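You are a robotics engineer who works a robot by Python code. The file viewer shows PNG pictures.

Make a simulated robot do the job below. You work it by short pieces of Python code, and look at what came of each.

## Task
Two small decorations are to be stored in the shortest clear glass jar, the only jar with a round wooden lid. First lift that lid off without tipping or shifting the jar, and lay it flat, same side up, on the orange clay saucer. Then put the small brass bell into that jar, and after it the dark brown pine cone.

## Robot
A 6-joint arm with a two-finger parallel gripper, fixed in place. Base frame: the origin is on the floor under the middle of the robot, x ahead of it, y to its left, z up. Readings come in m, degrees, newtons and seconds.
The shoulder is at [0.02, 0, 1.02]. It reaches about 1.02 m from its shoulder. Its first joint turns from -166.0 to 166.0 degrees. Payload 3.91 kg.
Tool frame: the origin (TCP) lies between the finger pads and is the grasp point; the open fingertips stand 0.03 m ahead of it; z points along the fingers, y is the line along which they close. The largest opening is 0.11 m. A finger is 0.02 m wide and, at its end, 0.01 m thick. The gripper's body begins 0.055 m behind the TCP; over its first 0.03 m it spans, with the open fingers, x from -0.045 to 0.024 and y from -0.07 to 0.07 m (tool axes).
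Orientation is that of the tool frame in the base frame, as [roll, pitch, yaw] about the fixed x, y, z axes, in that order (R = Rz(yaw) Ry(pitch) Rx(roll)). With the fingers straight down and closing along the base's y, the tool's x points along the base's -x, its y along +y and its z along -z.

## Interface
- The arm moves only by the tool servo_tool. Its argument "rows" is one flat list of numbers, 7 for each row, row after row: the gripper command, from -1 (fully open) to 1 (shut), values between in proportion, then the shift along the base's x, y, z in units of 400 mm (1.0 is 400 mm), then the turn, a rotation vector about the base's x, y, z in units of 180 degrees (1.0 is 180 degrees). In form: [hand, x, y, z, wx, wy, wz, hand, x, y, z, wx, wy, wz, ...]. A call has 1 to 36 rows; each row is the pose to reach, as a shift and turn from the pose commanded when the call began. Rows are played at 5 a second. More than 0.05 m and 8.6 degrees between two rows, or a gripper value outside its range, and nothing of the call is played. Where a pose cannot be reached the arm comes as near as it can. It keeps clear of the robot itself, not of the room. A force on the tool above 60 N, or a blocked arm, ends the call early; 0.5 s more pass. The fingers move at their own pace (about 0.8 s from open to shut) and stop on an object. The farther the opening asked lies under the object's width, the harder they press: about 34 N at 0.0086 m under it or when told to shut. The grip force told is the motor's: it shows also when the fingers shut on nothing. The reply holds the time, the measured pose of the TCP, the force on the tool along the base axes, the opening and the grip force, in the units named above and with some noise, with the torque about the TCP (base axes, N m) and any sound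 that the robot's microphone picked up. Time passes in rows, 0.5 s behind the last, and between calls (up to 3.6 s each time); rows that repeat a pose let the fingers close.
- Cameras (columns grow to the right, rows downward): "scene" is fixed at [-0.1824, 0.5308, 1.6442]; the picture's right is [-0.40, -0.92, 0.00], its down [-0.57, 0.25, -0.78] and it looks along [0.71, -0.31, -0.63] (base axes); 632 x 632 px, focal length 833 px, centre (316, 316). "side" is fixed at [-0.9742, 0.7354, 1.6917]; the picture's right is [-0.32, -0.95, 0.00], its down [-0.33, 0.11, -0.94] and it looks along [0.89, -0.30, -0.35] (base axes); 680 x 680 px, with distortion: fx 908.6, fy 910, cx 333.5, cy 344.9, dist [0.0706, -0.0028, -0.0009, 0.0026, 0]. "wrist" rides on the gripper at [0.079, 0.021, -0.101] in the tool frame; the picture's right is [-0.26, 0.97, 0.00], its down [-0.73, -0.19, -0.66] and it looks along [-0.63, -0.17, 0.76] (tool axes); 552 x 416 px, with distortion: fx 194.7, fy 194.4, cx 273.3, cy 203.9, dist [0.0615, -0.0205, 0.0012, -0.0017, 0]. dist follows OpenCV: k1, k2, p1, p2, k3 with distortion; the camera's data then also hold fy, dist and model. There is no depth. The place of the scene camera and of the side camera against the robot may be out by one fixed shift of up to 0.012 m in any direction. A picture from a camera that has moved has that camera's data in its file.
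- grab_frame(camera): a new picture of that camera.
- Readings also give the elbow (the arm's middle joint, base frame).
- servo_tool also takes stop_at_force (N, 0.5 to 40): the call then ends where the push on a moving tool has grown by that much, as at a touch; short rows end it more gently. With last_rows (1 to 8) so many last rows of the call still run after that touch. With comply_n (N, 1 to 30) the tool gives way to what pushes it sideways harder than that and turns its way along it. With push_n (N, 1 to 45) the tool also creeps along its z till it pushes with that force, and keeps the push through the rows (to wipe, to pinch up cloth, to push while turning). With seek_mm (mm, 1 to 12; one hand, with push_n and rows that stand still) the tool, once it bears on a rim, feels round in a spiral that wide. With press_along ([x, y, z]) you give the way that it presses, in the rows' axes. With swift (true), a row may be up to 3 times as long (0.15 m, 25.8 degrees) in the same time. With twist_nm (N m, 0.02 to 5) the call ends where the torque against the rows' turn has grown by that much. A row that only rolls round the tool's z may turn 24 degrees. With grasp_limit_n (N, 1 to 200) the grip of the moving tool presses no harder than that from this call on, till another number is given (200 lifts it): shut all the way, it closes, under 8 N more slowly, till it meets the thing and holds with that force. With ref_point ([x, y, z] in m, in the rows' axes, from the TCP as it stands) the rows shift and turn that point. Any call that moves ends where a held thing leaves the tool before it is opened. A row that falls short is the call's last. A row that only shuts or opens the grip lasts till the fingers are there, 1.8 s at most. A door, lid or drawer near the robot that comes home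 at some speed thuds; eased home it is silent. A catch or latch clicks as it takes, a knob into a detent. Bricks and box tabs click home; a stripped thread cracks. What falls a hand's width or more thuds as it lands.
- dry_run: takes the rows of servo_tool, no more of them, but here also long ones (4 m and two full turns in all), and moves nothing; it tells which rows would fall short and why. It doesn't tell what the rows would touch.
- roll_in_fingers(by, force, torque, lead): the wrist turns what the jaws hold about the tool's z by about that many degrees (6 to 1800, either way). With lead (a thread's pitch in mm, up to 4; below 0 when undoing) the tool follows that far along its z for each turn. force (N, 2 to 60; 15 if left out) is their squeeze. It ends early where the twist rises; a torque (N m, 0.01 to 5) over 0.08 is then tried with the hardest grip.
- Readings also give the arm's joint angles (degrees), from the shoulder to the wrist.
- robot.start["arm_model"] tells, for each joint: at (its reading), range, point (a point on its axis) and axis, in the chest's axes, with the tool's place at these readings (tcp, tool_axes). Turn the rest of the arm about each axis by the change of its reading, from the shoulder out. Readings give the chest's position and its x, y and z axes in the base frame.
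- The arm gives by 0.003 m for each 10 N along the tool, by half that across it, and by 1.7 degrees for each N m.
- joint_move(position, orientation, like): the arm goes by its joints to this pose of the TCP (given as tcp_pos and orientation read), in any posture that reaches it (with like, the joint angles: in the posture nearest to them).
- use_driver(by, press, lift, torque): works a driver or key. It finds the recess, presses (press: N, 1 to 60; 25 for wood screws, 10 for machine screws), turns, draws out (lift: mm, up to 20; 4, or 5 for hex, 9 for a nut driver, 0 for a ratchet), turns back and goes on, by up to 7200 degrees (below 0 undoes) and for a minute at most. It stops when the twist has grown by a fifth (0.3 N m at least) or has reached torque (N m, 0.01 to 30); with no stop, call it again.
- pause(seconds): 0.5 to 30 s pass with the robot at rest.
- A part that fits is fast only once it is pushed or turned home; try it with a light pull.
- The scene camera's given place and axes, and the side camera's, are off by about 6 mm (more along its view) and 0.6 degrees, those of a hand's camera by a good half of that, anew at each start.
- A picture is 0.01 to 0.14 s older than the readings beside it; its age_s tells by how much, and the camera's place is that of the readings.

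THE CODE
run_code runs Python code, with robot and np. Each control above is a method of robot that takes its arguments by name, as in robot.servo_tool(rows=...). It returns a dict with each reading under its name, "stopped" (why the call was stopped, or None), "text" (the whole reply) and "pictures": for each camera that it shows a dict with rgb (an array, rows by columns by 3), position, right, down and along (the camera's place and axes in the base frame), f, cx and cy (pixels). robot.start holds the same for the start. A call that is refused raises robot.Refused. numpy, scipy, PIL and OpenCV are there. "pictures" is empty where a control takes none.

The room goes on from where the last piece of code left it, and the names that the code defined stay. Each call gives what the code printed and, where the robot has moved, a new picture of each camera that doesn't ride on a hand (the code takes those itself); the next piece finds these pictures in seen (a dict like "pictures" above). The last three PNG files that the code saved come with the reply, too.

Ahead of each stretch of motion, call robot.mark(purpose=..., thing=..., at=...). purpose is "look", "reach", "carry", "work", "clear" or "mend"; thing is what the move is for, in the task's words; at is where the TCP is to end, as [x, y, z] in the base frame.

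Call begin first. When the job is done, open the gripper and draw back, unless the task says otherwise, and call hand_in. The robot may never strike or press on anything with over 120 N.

Request:
begin()

```text
The code runs in /workdir/runs/start0.
time: 0.0
tcp_pos: [0.3581, 0.0872, 1.2935]
orientation: [179.8, 0.1, -179.9]
wrist_force: [-0.4, -0.3, 0.5]
torque: [-0.01, -0.01, 0.0]
finger_gap: 0.1098
gripper_force: 0.2
joint angles: [-14.4, -2.4, 0.0, 79.3, 0.1, 103.0, 14.4]
elbow: [-0.0257, -0.0121, 1.4372]
chest position: [0.0005, -0.0001, 1.02]
chest axes: [[1.0, 0.0, 0.0], [0.0, 1.0, 0.0], [0.0, 0.0, 1.0]]
at 0 s; pictures: scene, side
```

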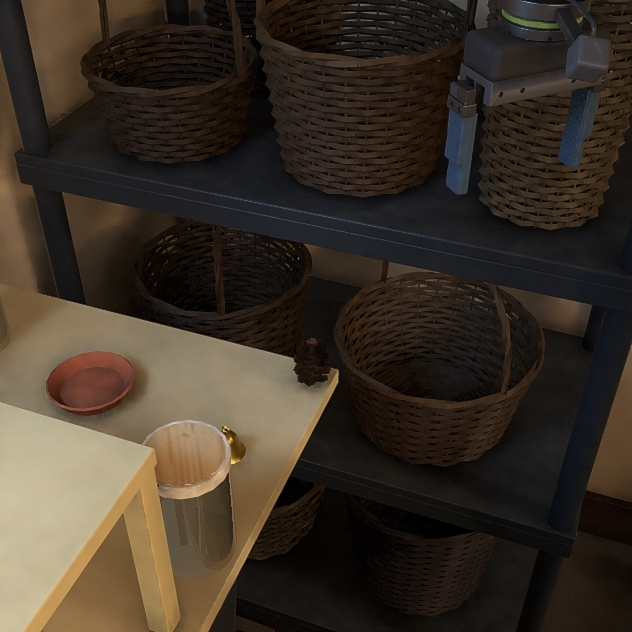

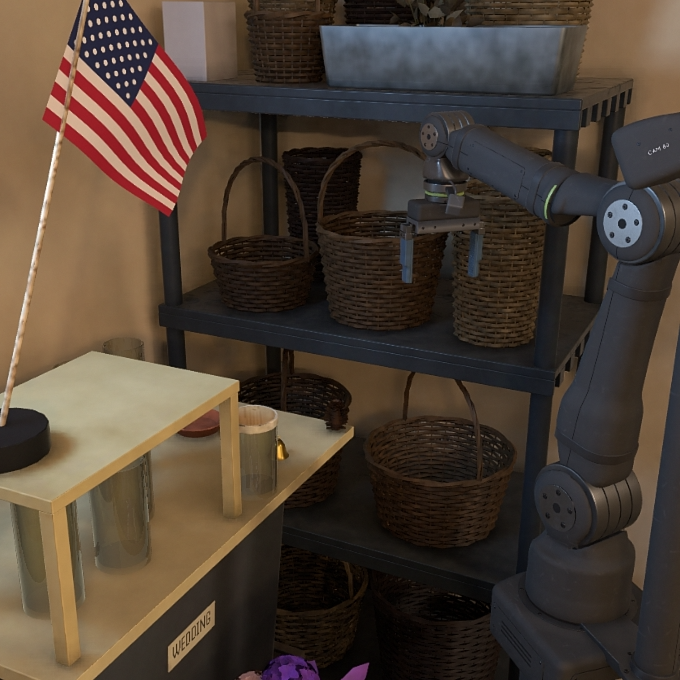

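```python
import numpy as np, cv2
from PIL import Image
s=robot.start
print(s.keys())
print(s['arm_model'])
for k,p in s['pictures'].items():
    print(k,{a:b for a,b in p.items() if a!='rgb'})
w=robot.grab_frame(camera='wrist')
print(w['text'])
for k,p in w['pictures'].items():
    print(k,{a:b for a,b in p.items() if a!='rgb'})
def crop(p,box,sc,name):
    im=Image.fromarray(p['rgb']).crop(box)
    im=im.resize((im.width*sc,im.height*sc),Image.LANCZOS); im.save(name)
crop(s['pictures']['scene'],(20,310,360,610),3,'a.png')
crop(s['pictures']['side'],(160,370,370,530),5,'b.png')
crop(w['pictures']['wrist'],(0,0,552,416),2,'c.png')
```

```text
dict_keys(['stopped', 'text', 'time', 'tcp_pos', 'orientation', 'wrist_force', 'torque', 'finger_gap', 'gripper_force', 'joint angles', 'elbow', 'chest position', 'chest axes', 'pictures', 'arm_model'])
{'at': [-14.37, -2.39, 0.0, 79.29, 0.13, 102.99, 14.36], 'range': [[-164.0, 164.0], [-84.0, 118.0], [0.0, 0.0], [2.0, 152.0], [-164.0, 164.0], [-115.0, 115.0], [-172.0, 172.0]], 'point': [[0.02, 0.0, -0.17], [0.02, 0.0, 0.0], [0.0149, -0.0013, 0.1259], [-0.026, -0.0118, 0.4184], [0.1013, 0.0208, 0.4182], [0.358, 0.0866, 0.4798], [0.3581, 0.0868, 0.4098]], 'axis': [[0.0, 0.0, -1.0], [-0.2482, 0.9687, 0.0], [0.0, 0.0, 0.0], [-0.2482, 0.9687, 0.0], [0.9435, 0.2417, 0.2266], [-0.2487, 0.9686, 0.0023], [0.0012, 0.0027, -1.0]], 'slides': [False, False, False, False, False, False, False], 'tcp': [0.3582, 0.0871, 0.2748], 'tool_axes': [[-1.0, -0.0008, -0.0012], [-0.0008, 1.0, 0.0027], [0.0012, 0.0027, -1.0]]}
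scene {'position': array([-0.1824,  0.5308,  1.6442]), 'right': array([-0.4018, -0.9157,  0.    ]), 'down': array([-0.5727,  0.2513, -0.7803]), 'along': array([ 0.7146, -0.3135, -0.6254]), 'f': 832.6, 'cx': 316.0, 'cy': 316.0, 'age_s': 0.052}
wrist {'position': array([0.2803, 0.1084, 1.3961]), 'right': array([2.560e-01, 9.667e-01, 7.000e-04]), 'down': array([ 0.7302, -0.1938,  0.6552]), 'along': array([ 0.6336, -0.1672, -0.7554]), 'f': 194.7, 'cx': 273.3, 'cy': 203.9, 'fy': 194.4, 'dist': array([ 0.0615, -0.0205,  0.0012, -0.0017,  0.    ]), 'model': 'radial', 'age_s': 0.048}
side {'position': array([-0.9742,  0.7354,  1.6917]), 'right': array([-0.3199, -0.9475,  0.    ]), 'down': array([-0.3291,  0.1111, -0.9377]), 'along': array([ 0.8885, -0.2999, -0.3474]), 'f': 908.6, 'cx': 333.5, 'cy': 344.9, 'fy': 910.0, 'dist': array([ 0.0706, -0.0028, -0.0009,  0.0026,  0.    ]), 'model': 'radial', 'age_s': 0.038}
taken
wrist {'position': array([0.2803, 0.1084, 1.3961]), 'right': array([2.560e-01, 9.667e-01, 7.000e-04]), 'down': array([ 0.7302, -0.1938,  0.6552]), 'along': array([ 0.6336, -0.1672, -0.7554]), 'f': 194.7, 'cx': 273.3, 'cy': 203.9, 'fy': 194.4, 'dist': array([ 0.0615, -0.0205,  0.0012, -0.0017,  0.    ]), 'model': 'radial', 'age_s': 0.048}
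at 0 s; pictures: a.png, b.png, c.png
```

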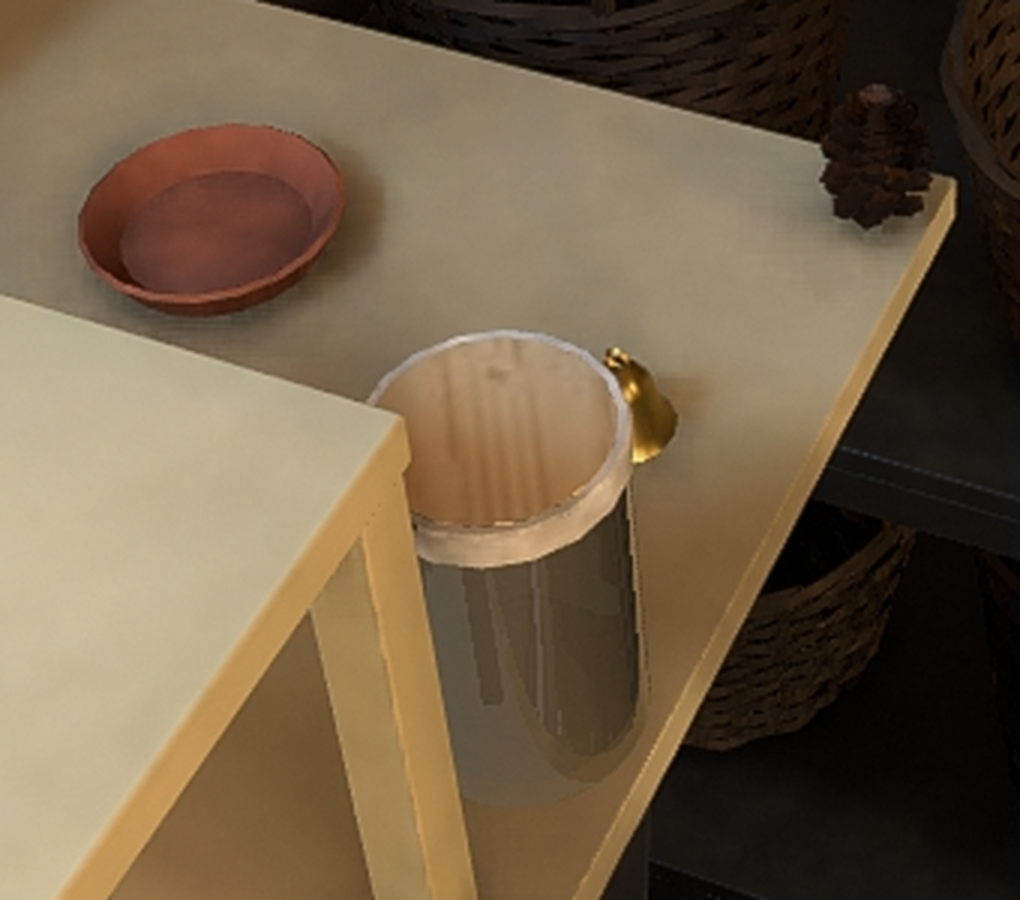

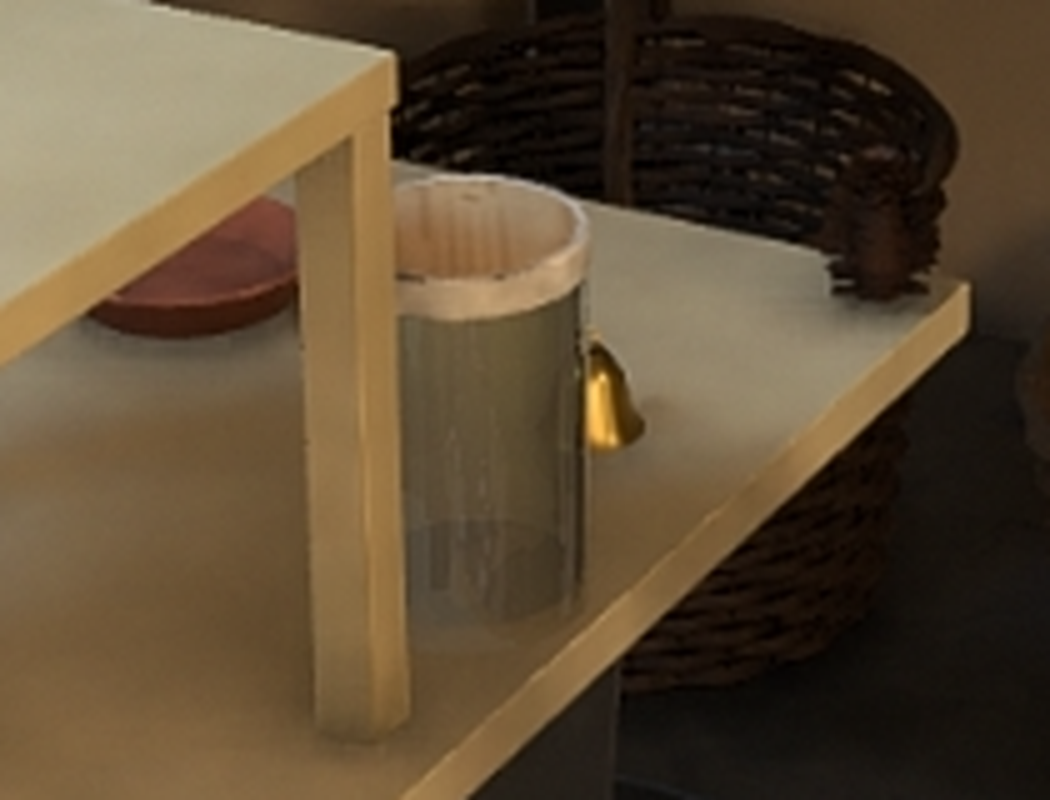

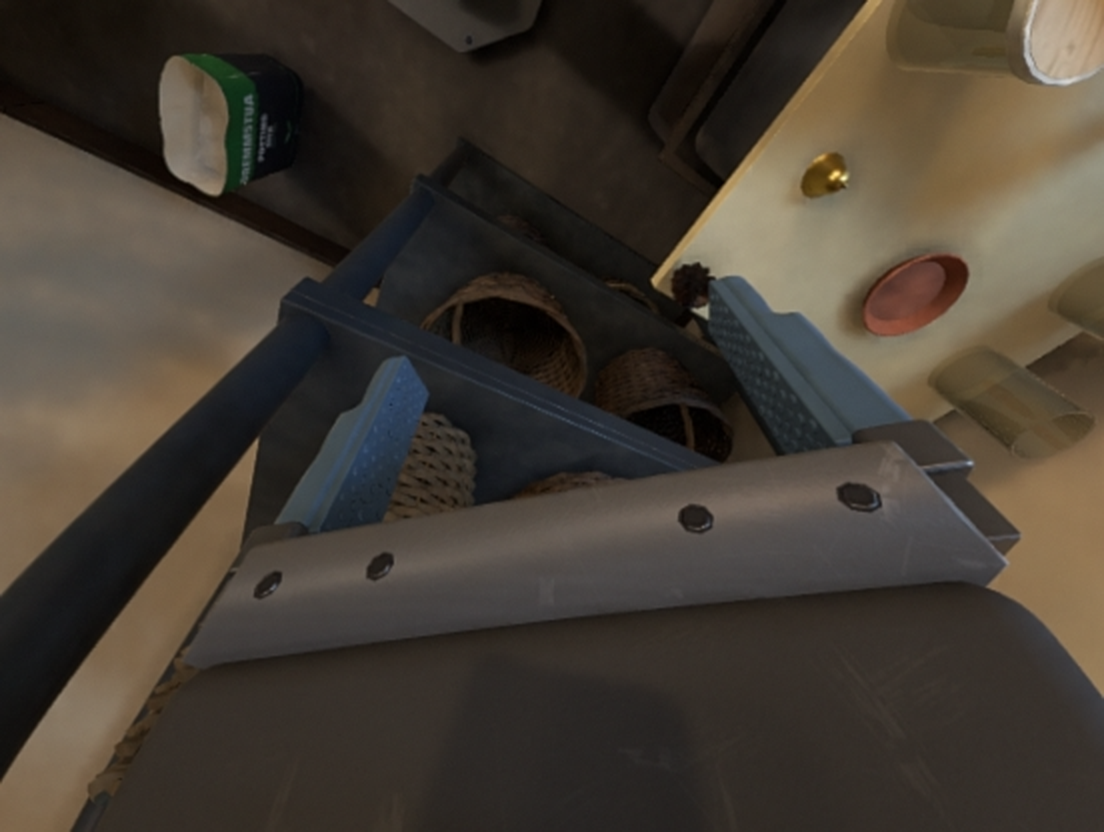

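```python
from scipy.spatial.transform import Rotation as Rot
from scipy.optimize import least_squares
def KD(p):
    K=np.array([[p['f'],0,p['cx']],[0,p.get('fy',p['f']),p['cy']],[0,0,1.]])
    return K,np.array(p.get('dist',np.zeros(5)),float)
def Rm(p): return np.array([p['right'],p['down'],p['along']],float)
def ray(p,uv):
    K,D=KD(p)
    n=cv2.undistortPointsIter(np.array([[uv]],float),K,D,None,None,(3,100,1e-9))[0,0]
    d=Rm(p).T@np.array([n[0],n[1],1.]); return np.array(p['position'],float),d/np.linalg.norm(d)
def proj(p,X):
    K,D=KD(p); X=np.atleast_2d(X).astype(float)
    Xc=(X-p['position'])@Rm(p).T
    return cv2.projectPoints(Xc,np.zeros(3),np.zeros(3),K,D)[0][:,0]
def tri(*obs):
    A=np.zeros((3,3));b=np.zeros(3)
    for p,uv in obs:
        o,d=ray(p,uv);M=np.eye(3)-np.outer(d,d);A+=M;b+=M@o
    X=np.linalg.solve(A,b)
    return X.round(4),[ (proj(p,X)[0]-uv).round(1) for p,uv in obs]
def onz(p,uv,z):
    o,d=ray(p,uv);return o+d*(z-o[2])/d[2]
SC=s['pictures']['scene'];SD=s['pictures']['side'];W0=w['pictures']['wrist']
def a(x,y):return (20+x/3-.5,310+y/3-.5)
def b(x,y):return (160+x/5-.5,370+y/5-.5)
def c(x,y):return (x/2-.5,y/2-.5)
print('corner',tri((SC,a(955,180)),(SD,b(968,283)),(W0,c(653,281))))
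print('corner',tri((SC,a(955,180)),(SD,b(968,283))))
print('riser corner',tri((SC,a(403,417)),(SD,b(393,52))))
print('bell top',tri((SC,a(615,352)),(W0,c(846,180))))
print('cone top',tri((SC,a(877,92)),(SD,b(880,152))))
print('cone c',tri((SC,a(877,160)),(SD,b(885,230)),(W0,c(692,285))))
print('lid',tri((SC,a(498,430)),(SD,b(478,228))))
print('lid',tri((SC,a(498,430)),(SD,b(478,228)),(W0,c(1075,30))))
print('saucer',tri((SC,a(212,215)),(W0,c(917,294))))
def crop(p,box,sc,name,g=1.0,pts=None):
    arr=(255*(p['rgb']/255.)**g).astype(np.uint8)
    im=Image.fromarray(arr).crop(box)
    im=im.resize((int(im.width*sc),int(im.height*sc)),Image.BICUBIC)
    arr=np.array(im)
    if pts is not None:
        cols=[(0,255,0),(255,0,0),(0,200,255),(255,255,0),(255,0,255)]
        for i,P in enumerate(pts):
            for u,v in proj(p,P):
                cv2.circle(arr,(int(round((u+.5-box[0])*sc)),int(round((v+.5-box[1])*sc))),1,cols[i%5],-1)
    Image.fromarray(arr).save(name)
crop(SC,(125,405,265,590),6,'a.png',0.8)
crop(SD,(215,390,305,510),8,'b.png',0.8)
crop(W0,(320,0,552,180),5,'c.png',0.8)
```

```text
corner (array([0.509 , 0.1909, 0.9377]), [array([4.8, 2.3]), array([2. , 1.5]), array([4. , 2.6])])
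corner (array([0.5144, 0.1942, 0.9387]), [array([ 0.7, -0.2]), array([-0.5,  0.1])])
riser corner (array([0.2598, 0.4701, 1.1716]), [array([ 1. , -0.1]), array([-0.6, -0. ])])
bell top (array([0.4398, 0.3628, 0.9708]), [array([4.3, 4.2]), array([2.4, 2.6])])
cone top (array([0.5154, 0.2294, 0.9981]), [array([ 0.5, -0.2]), array([-0.4,  0.1])])
cone c (array([0.5102, 0.2268, 0.964 ]), [array([4.3, 0.5]), array([0.7, 1.9]), array([3. , 1.9])])
lid (array([0.3307, 0.4313, 1.0774]), [array([ 3.2, -0.2]), array([-1.8, -0.1])])
lid (array([0.3448, 0.4273, 1.0659]), [array([ 4.1, -3.7]), array([-1.3,  2.6]), array([ 2.8, -0. ])])
saucer (array([0.6011, 0.4831, 0.9466]), [array([2.5, 3.7]), array([1.5, 1.9])])
at 0 s; pictures: a.png, b.png, c.png
```

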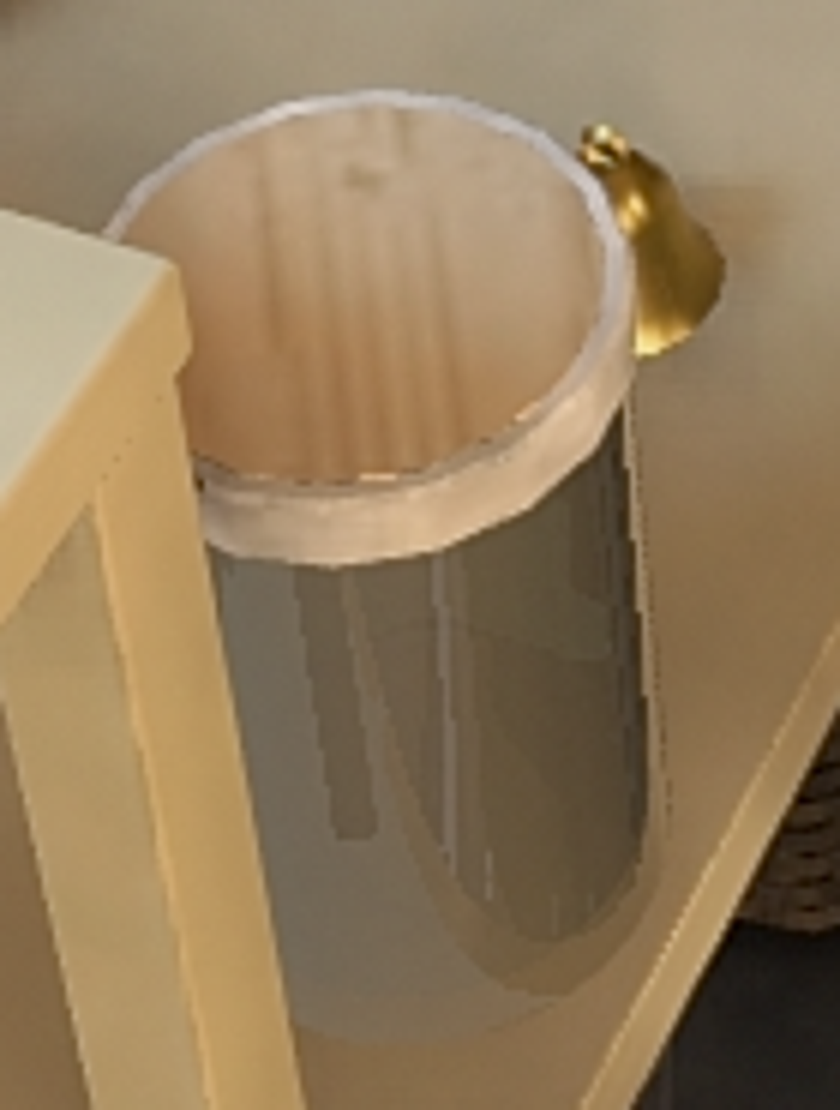

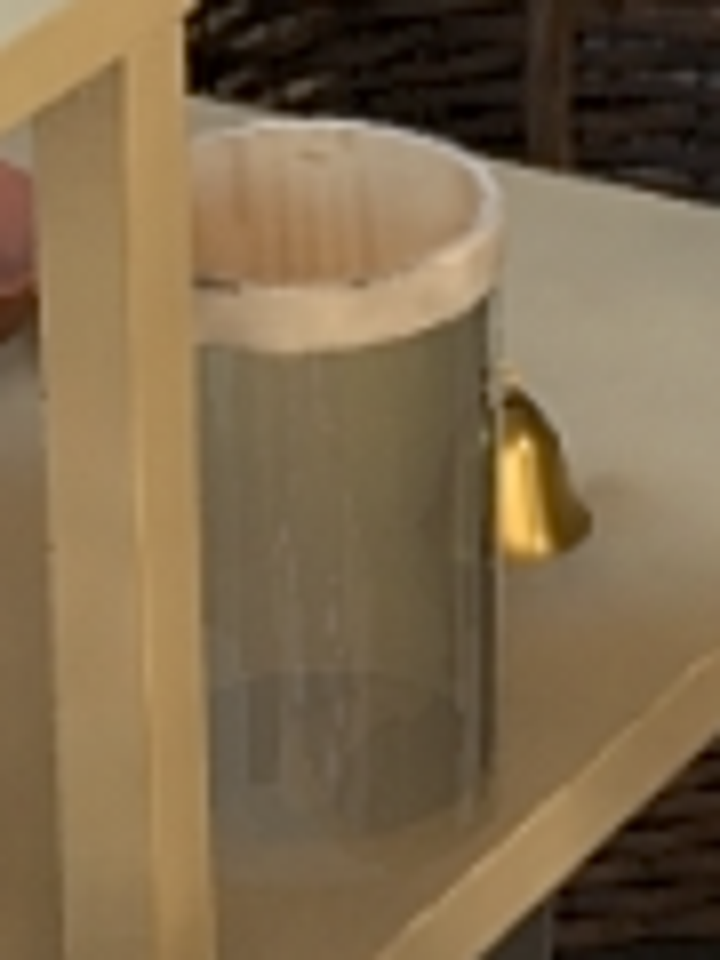

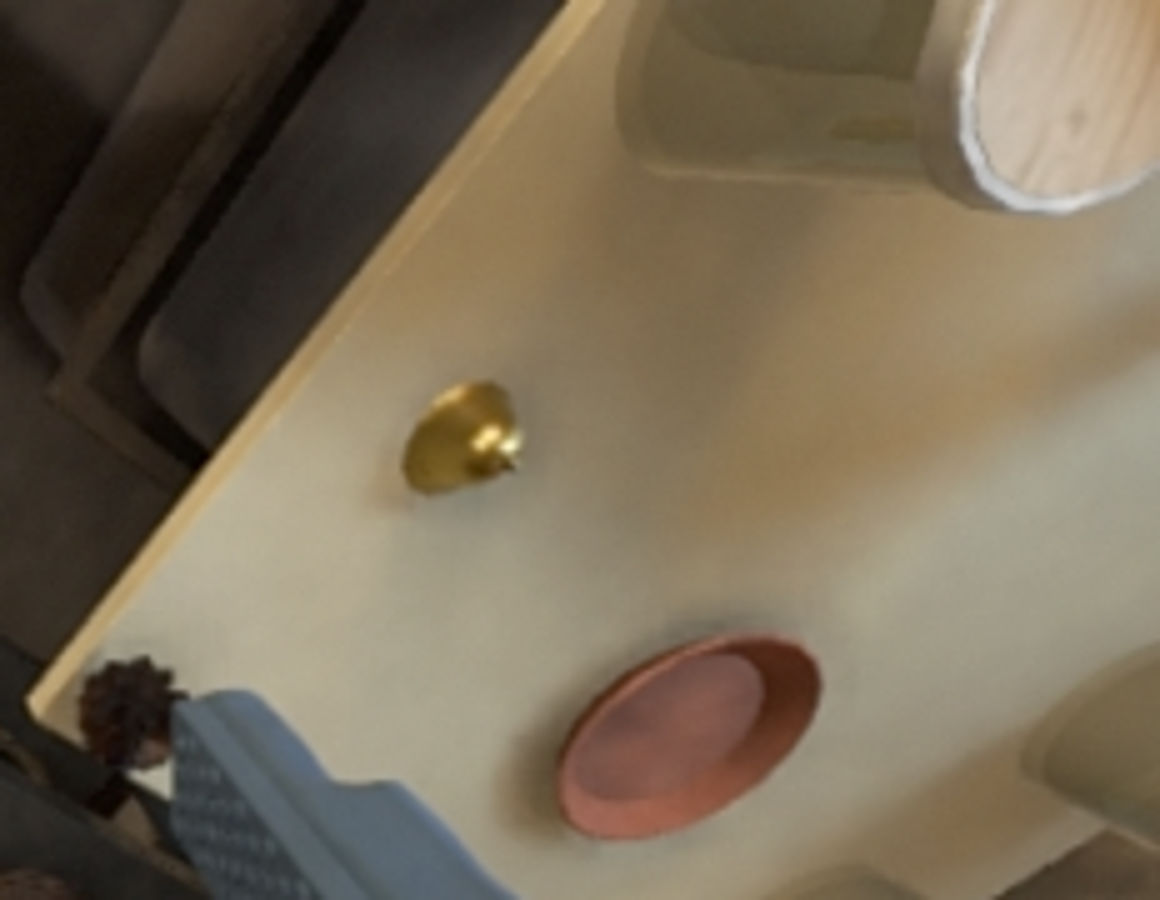

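```python
def A(x,y):return (125+x/6-.5,405+y/6-.5)
def B(x,y):return (215+x/8-.5,390+y/8-.5)
def C(x,y):return (320+x/5-.5,y/5-.5)
print('knot',tri((SC,A(362,177)),(SD,B(314,155)),(W0,C(1077,118))))
print('knot',tri((SC,A(362,177)),(SD,B(314,155))))
print('knot',tri((SC,A(362,177)),(W0,C(1077,118))))
zt=0.937
print('table edge',onz(SC,a(955,180),zt),onz(SC,A(580,1108),zt),onz(SC,a(250,0),zt))
print('table edge W',onz(W0,C(28,705),zt),onz(W0,C(607,0),zt))
zr=1.1716
print('riser',onz(SC,A(175,262),zr),onz(SC,(0,403),zr),onz(SC,(8,630),zr))
print('riser sd',[onz(SD,u,zr).round(3) for u in [(238,380),(93,351),(50,502)]])
for z in (1.065,1.072,1.08):
    P=np.array([onz(SC,A(*u),z) for u in [(105,232),(150,172),(215,125),(290,97),(375,88),(460,100),(540,130),(595,180),(630,245),(612,345),(560,410),(480,465),(400,492),(300,497),(210,485)]])
    r=least_squares(lambda q:np.hypot(P[:,0]-q[0],P[:,1]-q[1])-q[2],[.3,.4,.04]);print(z,r.x,r.fun.round(4))
print('shelf corner',tri((SC,(17,153)),(SD,(159,306))))
print('shelf',[onz(SC,u,1.1).round(3) for u in [(17,153),(631,281)]])
print('tall jar', onz(W0,c(965,375),zt))
print('flag base',onz(SD,(5,450),zr))
crop(SC,(430,0,632,210),4,'a.png',0.7)
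crop(SD,(380,100,680,300),3.5,'b.png',0.7)
crop(SC,(280,325,345,400),12,'c.png',0.55)
```

```text
knot (array([0.356 , 0.424 , 1.0729]), [array([3.9, 0.8]), array([0.2, 1.9]), array([4.3, 2.6])])
knot (array([0.3532, 0.4266, 1.0779]), [array([ 1.6, -0.1]), array([-1., -0.])])
knot (array([0.3566, 0.4249, 1.0692]), [array([3.1, 3.4]), array([2.4, 2.7])])
table edge [0.51613661 0.19437374 0.937     ] [0.27692195 0.42909947 0.937     ] [0.75619126 0.43828229 0.937     ]
table edge W [0.50096935 0.17999607 0.937     ] [0.31476281 0.3776803  0.937     ]
riser [0.2604063  0.47083238 1.1716    ] [0.35726532 0.57111047 1.1716    ] [0.15020801 0.59247242 1.1716    ]
riser sd [array([0.259, 0.47 , 1.172]), array([0.453, 0.663, 1.172]), array([-0.021,  0.749,  1.172])]
1.065 [0.34453141 0.43348024 0.04217127] [-0.0007  0.0001  0.0007  0.0007  0.     -0.0008 -0.0005 -0.0005  0.0006
  0.0004  0.      0.0002  0.     -0.0007  0.0002]
1.072 [0.33816311 0.43465641 0.0416616 ] [-0.0007  0.0001  0.0007  0.0007  0.     -0.0008 -0.0005 -0.0005  0.0006
  0.0004  0.      0.0002  0.     -0.0007  0.0002]
1.08 [0.33088505 0.4360006  0.04107912] [-0.0006  0.0001  0.0007  0.0007  0.     -0.0008 -0.0004 -0.0005  0.0006
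  0.0004  0.      0.0002  0.     -0.0007  0.0002]
shelf corner (array([1.012 , 0.4857, 1.0605]), [array([2.8, 1. ]), array([-1.7, -0.7])])
shelf [array([0.936, 0.492, 1.1  ]), array([ 0.356, -0.085,  1.1  ])]
tall jar [0.75406414 0.58915576 0.937     ]
flag base [0.12964806 0.79606803 1.1716    ]
at 0 s; pictures: a.png, b.png, c.png
```

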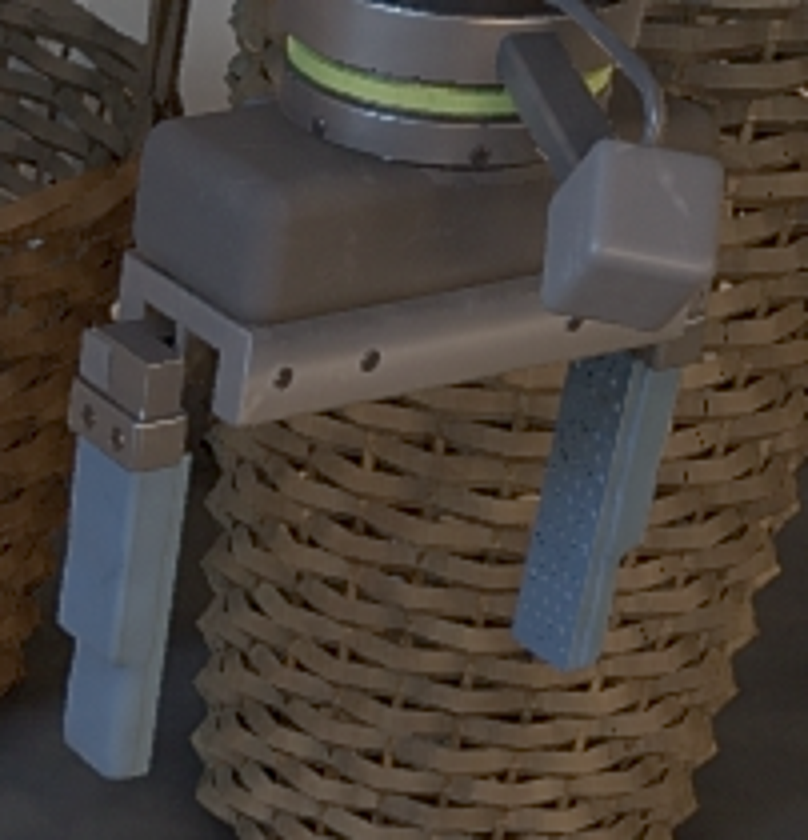

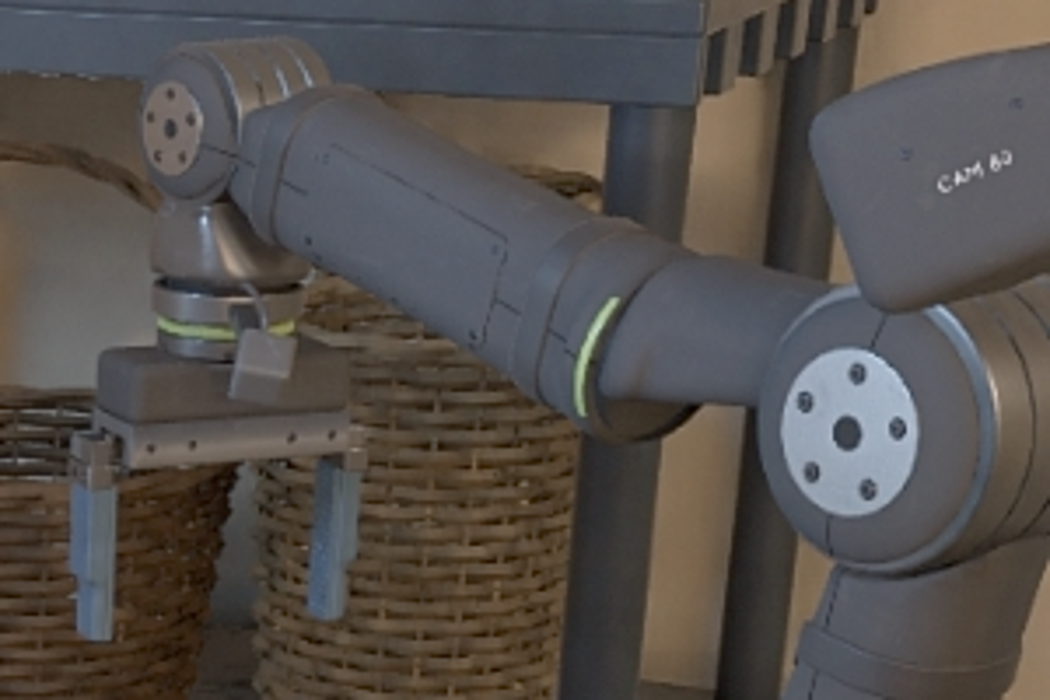

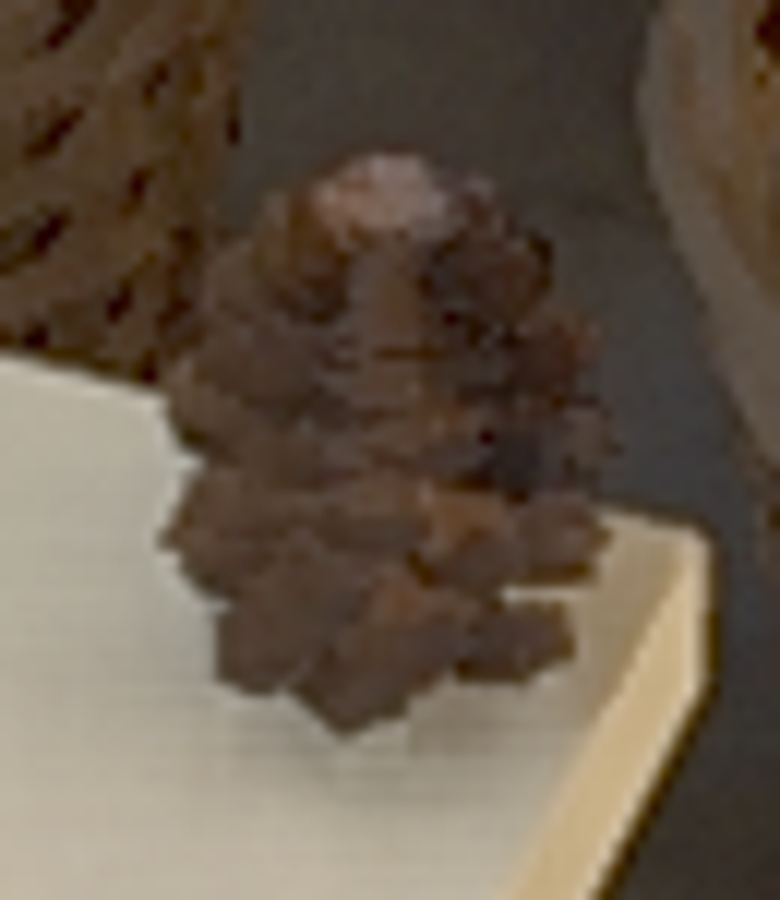

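```python
def Rtool(r): return Rot.from_euler('xyz',r['orientation'],degrees=True).as_matrix()
def fingerpts(r):
    g=r['finger_gap']/2;P=[]
    for sy in(-1,1):
        for x in(-.01,.01):
            for y in (g,g+.01):
                for z in np.linspace(-.055,.03,18):P.append([x,sy*y,z])
    return np.array(P)@Rtool(r).T+r['tcp_pos']
crop(SC,(430,40,632,210),5,'a.png',0.7,[fingerpts(s)])
crop(SD,(390,190,500,300),8,'b.png',0.7,[fingerpts(s)])
crop(W0,(100,120,520,320),3,'c.png',0.7,[fingerpts(s)])
from scipy.interpolate import CubicSpline, PchipInterpolator
def Rdown(yaw): return Rot.from_euler('xyz',[180,0,yaw],degrees=True)
cmd={'p':np.array(s['tcp_pos'],float),'R':Rot.from_euler('xyz',s['orientation'],degrees=True),'g':-1.0}
def g_of(gap): return float(np.clip(1-2*gap/0.11,-1,1))
def mkrows(P,Rs,G):
    rows=[];pp=cmd['p'];Rp=cmd['R']
    for p,R,g in zip(P,Rs,G):
        assert np.linalg.norm(p-pp)<0.0495,('step',np.linalg.norm(p-pp))
        assert np.degrees((R*Rp.inv()).magnitude())<8.55,('turn',np.degrees((R*Rp.inv()).magnitude()))
        rows+= [float(g)]+list((p-cmd['p'])/0.4)+list((R*cmd['R'].inv()).as_rotvec()/np.pi)
        pp=p;Rp=R
    return [float(x) for x in rows]
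def ease(n,a=0.25):
    t=np.linspace(0,1,2001);v=np.minimum(1,np.minimum(t,1-t)/a);v=np.sin(v*np.pi/2)
    S=np.cumsum(v);S=(S-S[0])/(S[-1]-S[0]);return np.interp(np.arange(1,n+1)/n,t,S)
def path(wps,n,rad=0.03,a=0.25):
    W=[cmd['p']]+[np.array(x,float) for x in wps];pts=[W[0]]
    for i in range(1,len(W)-1):
        d0=W[i]-W[i-1];d1=W[i+1]-W[i];l0=np.linalg.norm(d0);l1=np.linalg.norm(d1)
        rr=rad[i-1] if hasattr(rad,'__len__') else rad
        p0=W[i]-d0/l0*min(rr,l0*(.5 if i>1 else 1));p1=W[i]+d1/l1*min(rr,l1*(.5 if i<len(W)-2 else 1))
        for t in np.linspace(0,1,20):pts.append((1-t)**2*p0+2*t*(1-t)*W[i]+t*t*p1)
    pts.append(W[-1]);pts=np.array(pts)
    L=np.r_[0,np.cumsum(np.linalg.norm(np.diff(pts,axis=0),axis=1)+1e-12)]
    e=ease(n,a)*L[-1]
    return np.array([np.interp(e,L,pts[:,k]) for k in range(3)]).T
def turn(R1,n,i0=0,i1=None,a=0.2):
    i1=n if i1 is None else i1
    e=np.r_[np.zeros(i0),ease(i1-i0,a),np.ones(n-i1)]
    rv=(R1*cmd['R'].inv()).as_rotvec()
    return [Rot.from_rotvec(rv*x)*cmd['R'] for x in e]
log=[]
def play(P,Rs,G,**kw):
    r=robot.servo_tool(rows=mkrows(P,Rs,G),**kw)
    if r['stopped']:
        cmd['p']=np.array(r['tcp_pos'],float);cmd['R']=Rot.from_euler('xyz',r['orientation'],degrees=True)
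    else:
        cmd['p']=np.array(P[-1]);cmd['R']=Rs[-1]
    cmd['g']=G[-1];log.append(r);print(r['text']);return r
n=22
P=path([[0.365,0.36,1.185],[0.342,0.428,1.16]],n,0.08);Rs=turn(Rdown(-45),n,0,20,0.18)
print(P.round(3))
print(robot.dry_run(rows=mkrows(P,Rs,[-1]*n))['text'])
```

```text
[[0.358 0.09  1.292]
 [0.358 0.098 1.289]
 [0.359 0.11  1.284]
 [0.359 0.126 1.278]
 [0.36  0.144 1.271]
 [0.36  0.163 1.263]
 [0.361 0.182 1.256]
 [0.361 0.201 1.248]
 [0.361 0.22  1.241]
 [0.362 0.239 1.233]
 [0.362 0.258 1.225]
 [0.363 0.277 1.218]
 [0.363 0.296 1.21 ]
 [0.363 0.315 1.203]
 [0.362 0.334 1.195]
 [0.359 0.353 1.188]
 [0.356 0.372 1.181]
 [0.353 0.39  1.174]
 [0.349 0.406 1.168]
 [0.345 0.418 1.164]
 [0.343 0.425 1.161]
 [0.342 0.428 1.16 ]]
every row is in reach
at 0 s; pictures: scene, side, a.png, b.png, c.png
```

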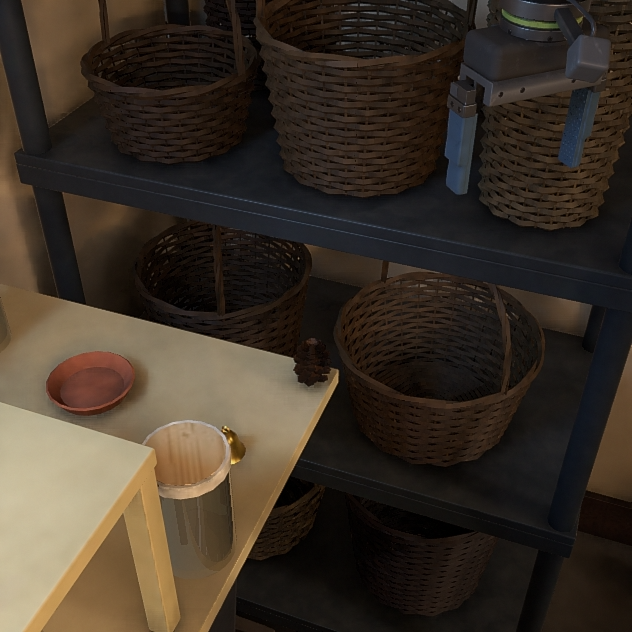

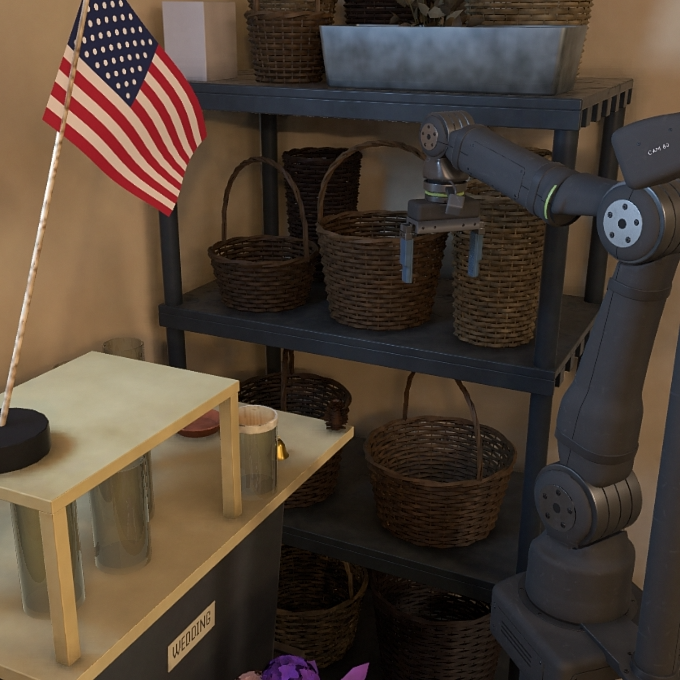

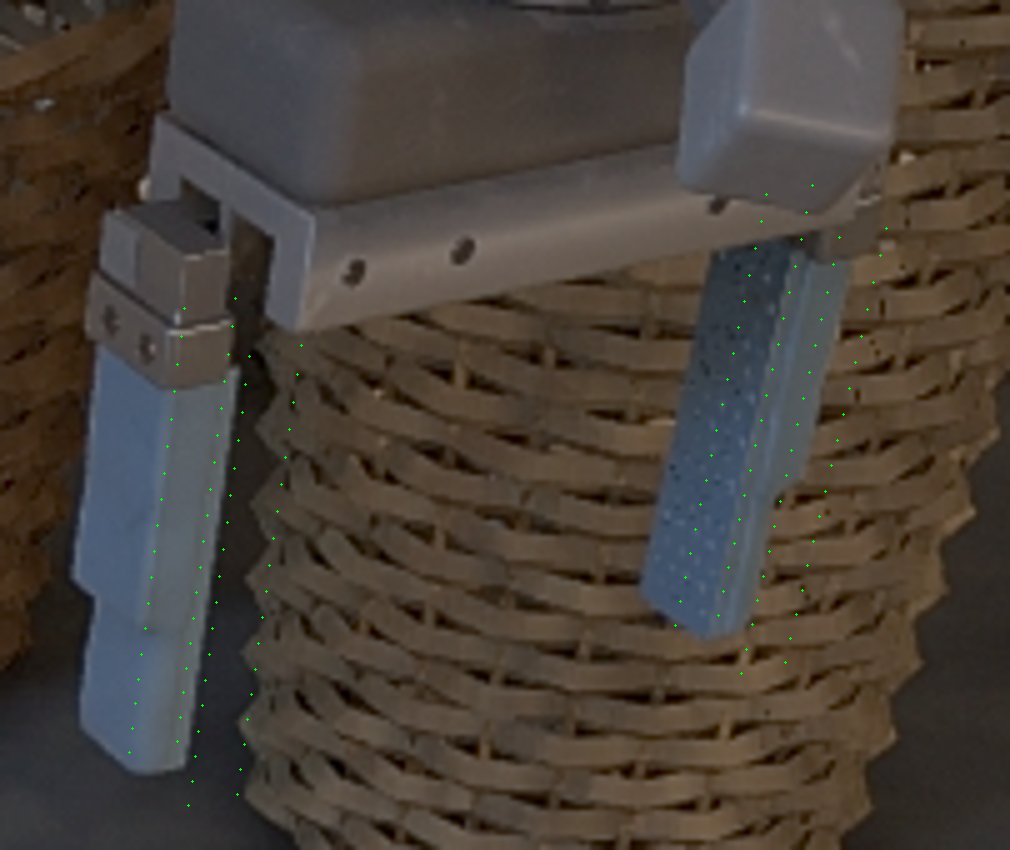

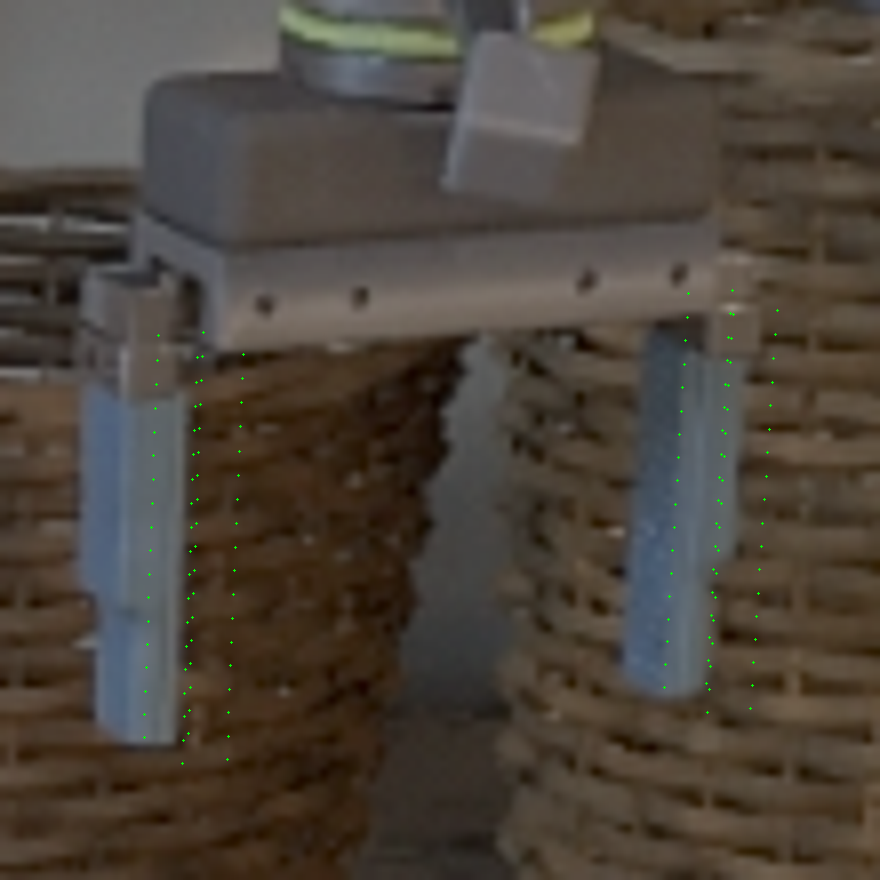

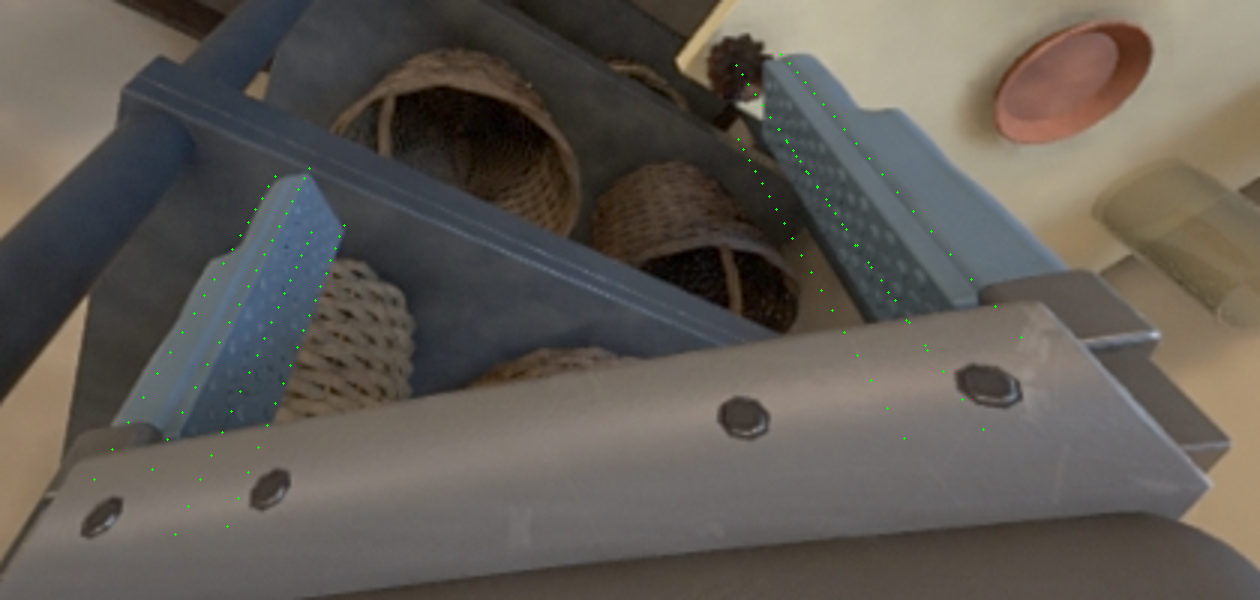

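```python
n=22
P=path([[0.365,0.35,1.185],[0.339,0.421,1.155]],n,0.08);Rs=turn(Rdown(-45),n,0,20,0.18)
robot.mark(purpose='reach',thing='round wooden lid',at=[0.339,0.421,1.155])
r1=play(P,Rs,[-1]*n)
W1=robot.grab_frame(camera='wrist')['pictures']['wrist']
SC1=robot.grab_frame(camera='scene')['pictures']['scene'];SD1=robot.grab_frame(camera='side')['pictures']['side']
crop(W1,(0,0,552,416),2,'c.png',0.8)
```

```text
time: 5.0
tcp_pos: [0.3379, 0.422, 1.157]
orientation: [179.9, -0.1, -45.1]
wrist_force: [0.6, -1.2, 0.3]
torque: [-0.03, 0.02, 0.02]
finger_gap: 0.1098
gripper_force: 0.1
joint angles: [-53.0, 22.3, 0.0, 71.8, -0.1, 86.0, -82.0]
elbow: [0.102, 0.1042, 1.4212]
joints allow a turn about the tool's z of: [250.0, -90.0]
chest position: [0.0005, -0.0001, 1.02]
chest axes: [[1.0, 0.0, 0.0], [0.0, 1.0, 0.0], [0.0, 0.0, 1.0]]
at 5 s; pictures: scene, side, c.png
```

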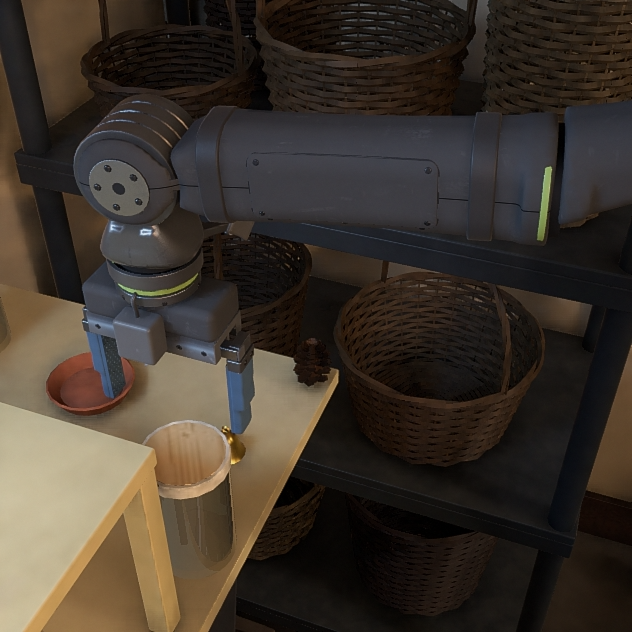

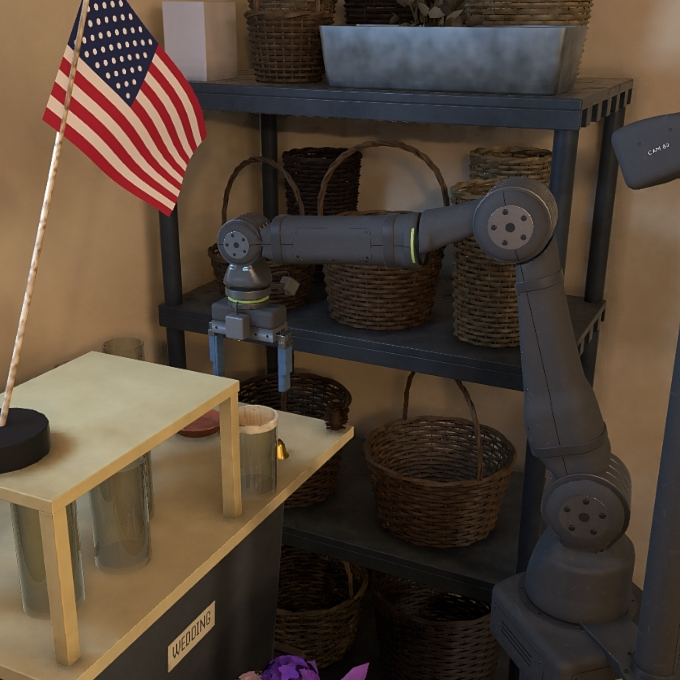

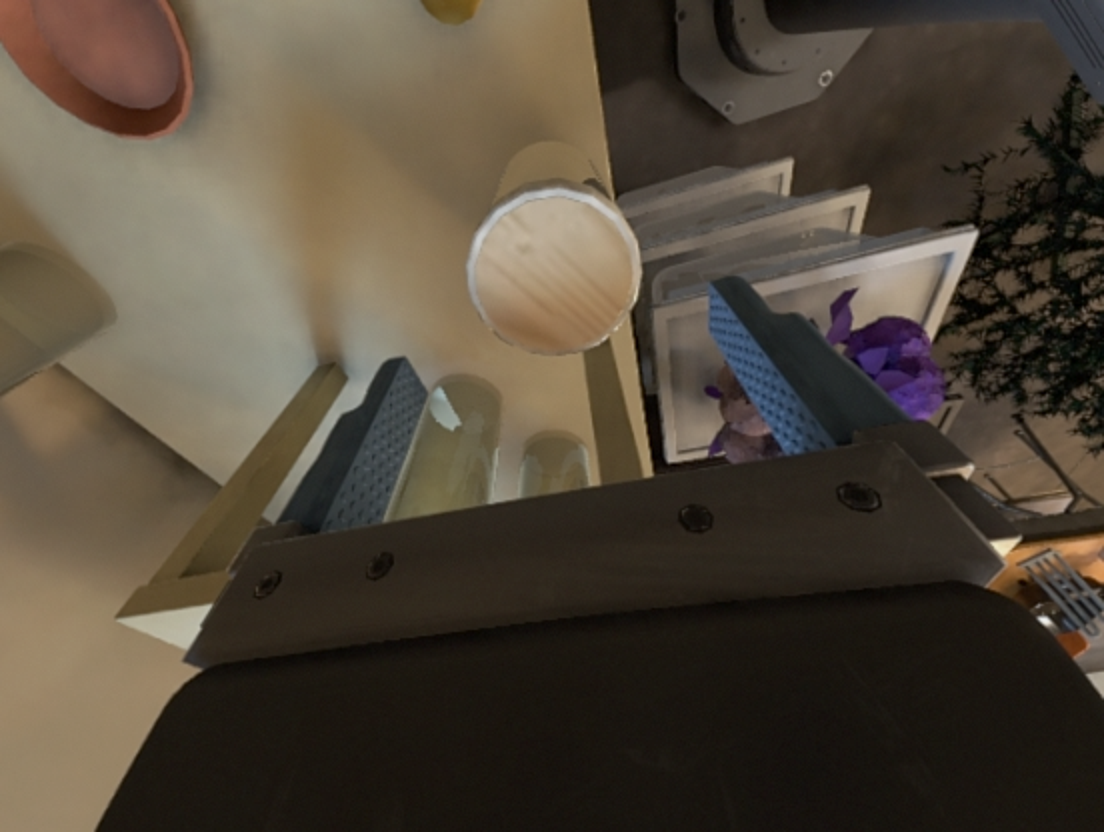

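```python
crop(SC1,(70,270,270,450),6,'a.png',0.7)
crop(SD1,(195,280,315,410),8,'b.png',0.7)
crop(W1,(170,60,410,240),6,'c.png',0.8)
```

```text
at 5 s; pictures: a.png, b.png, c.png
```

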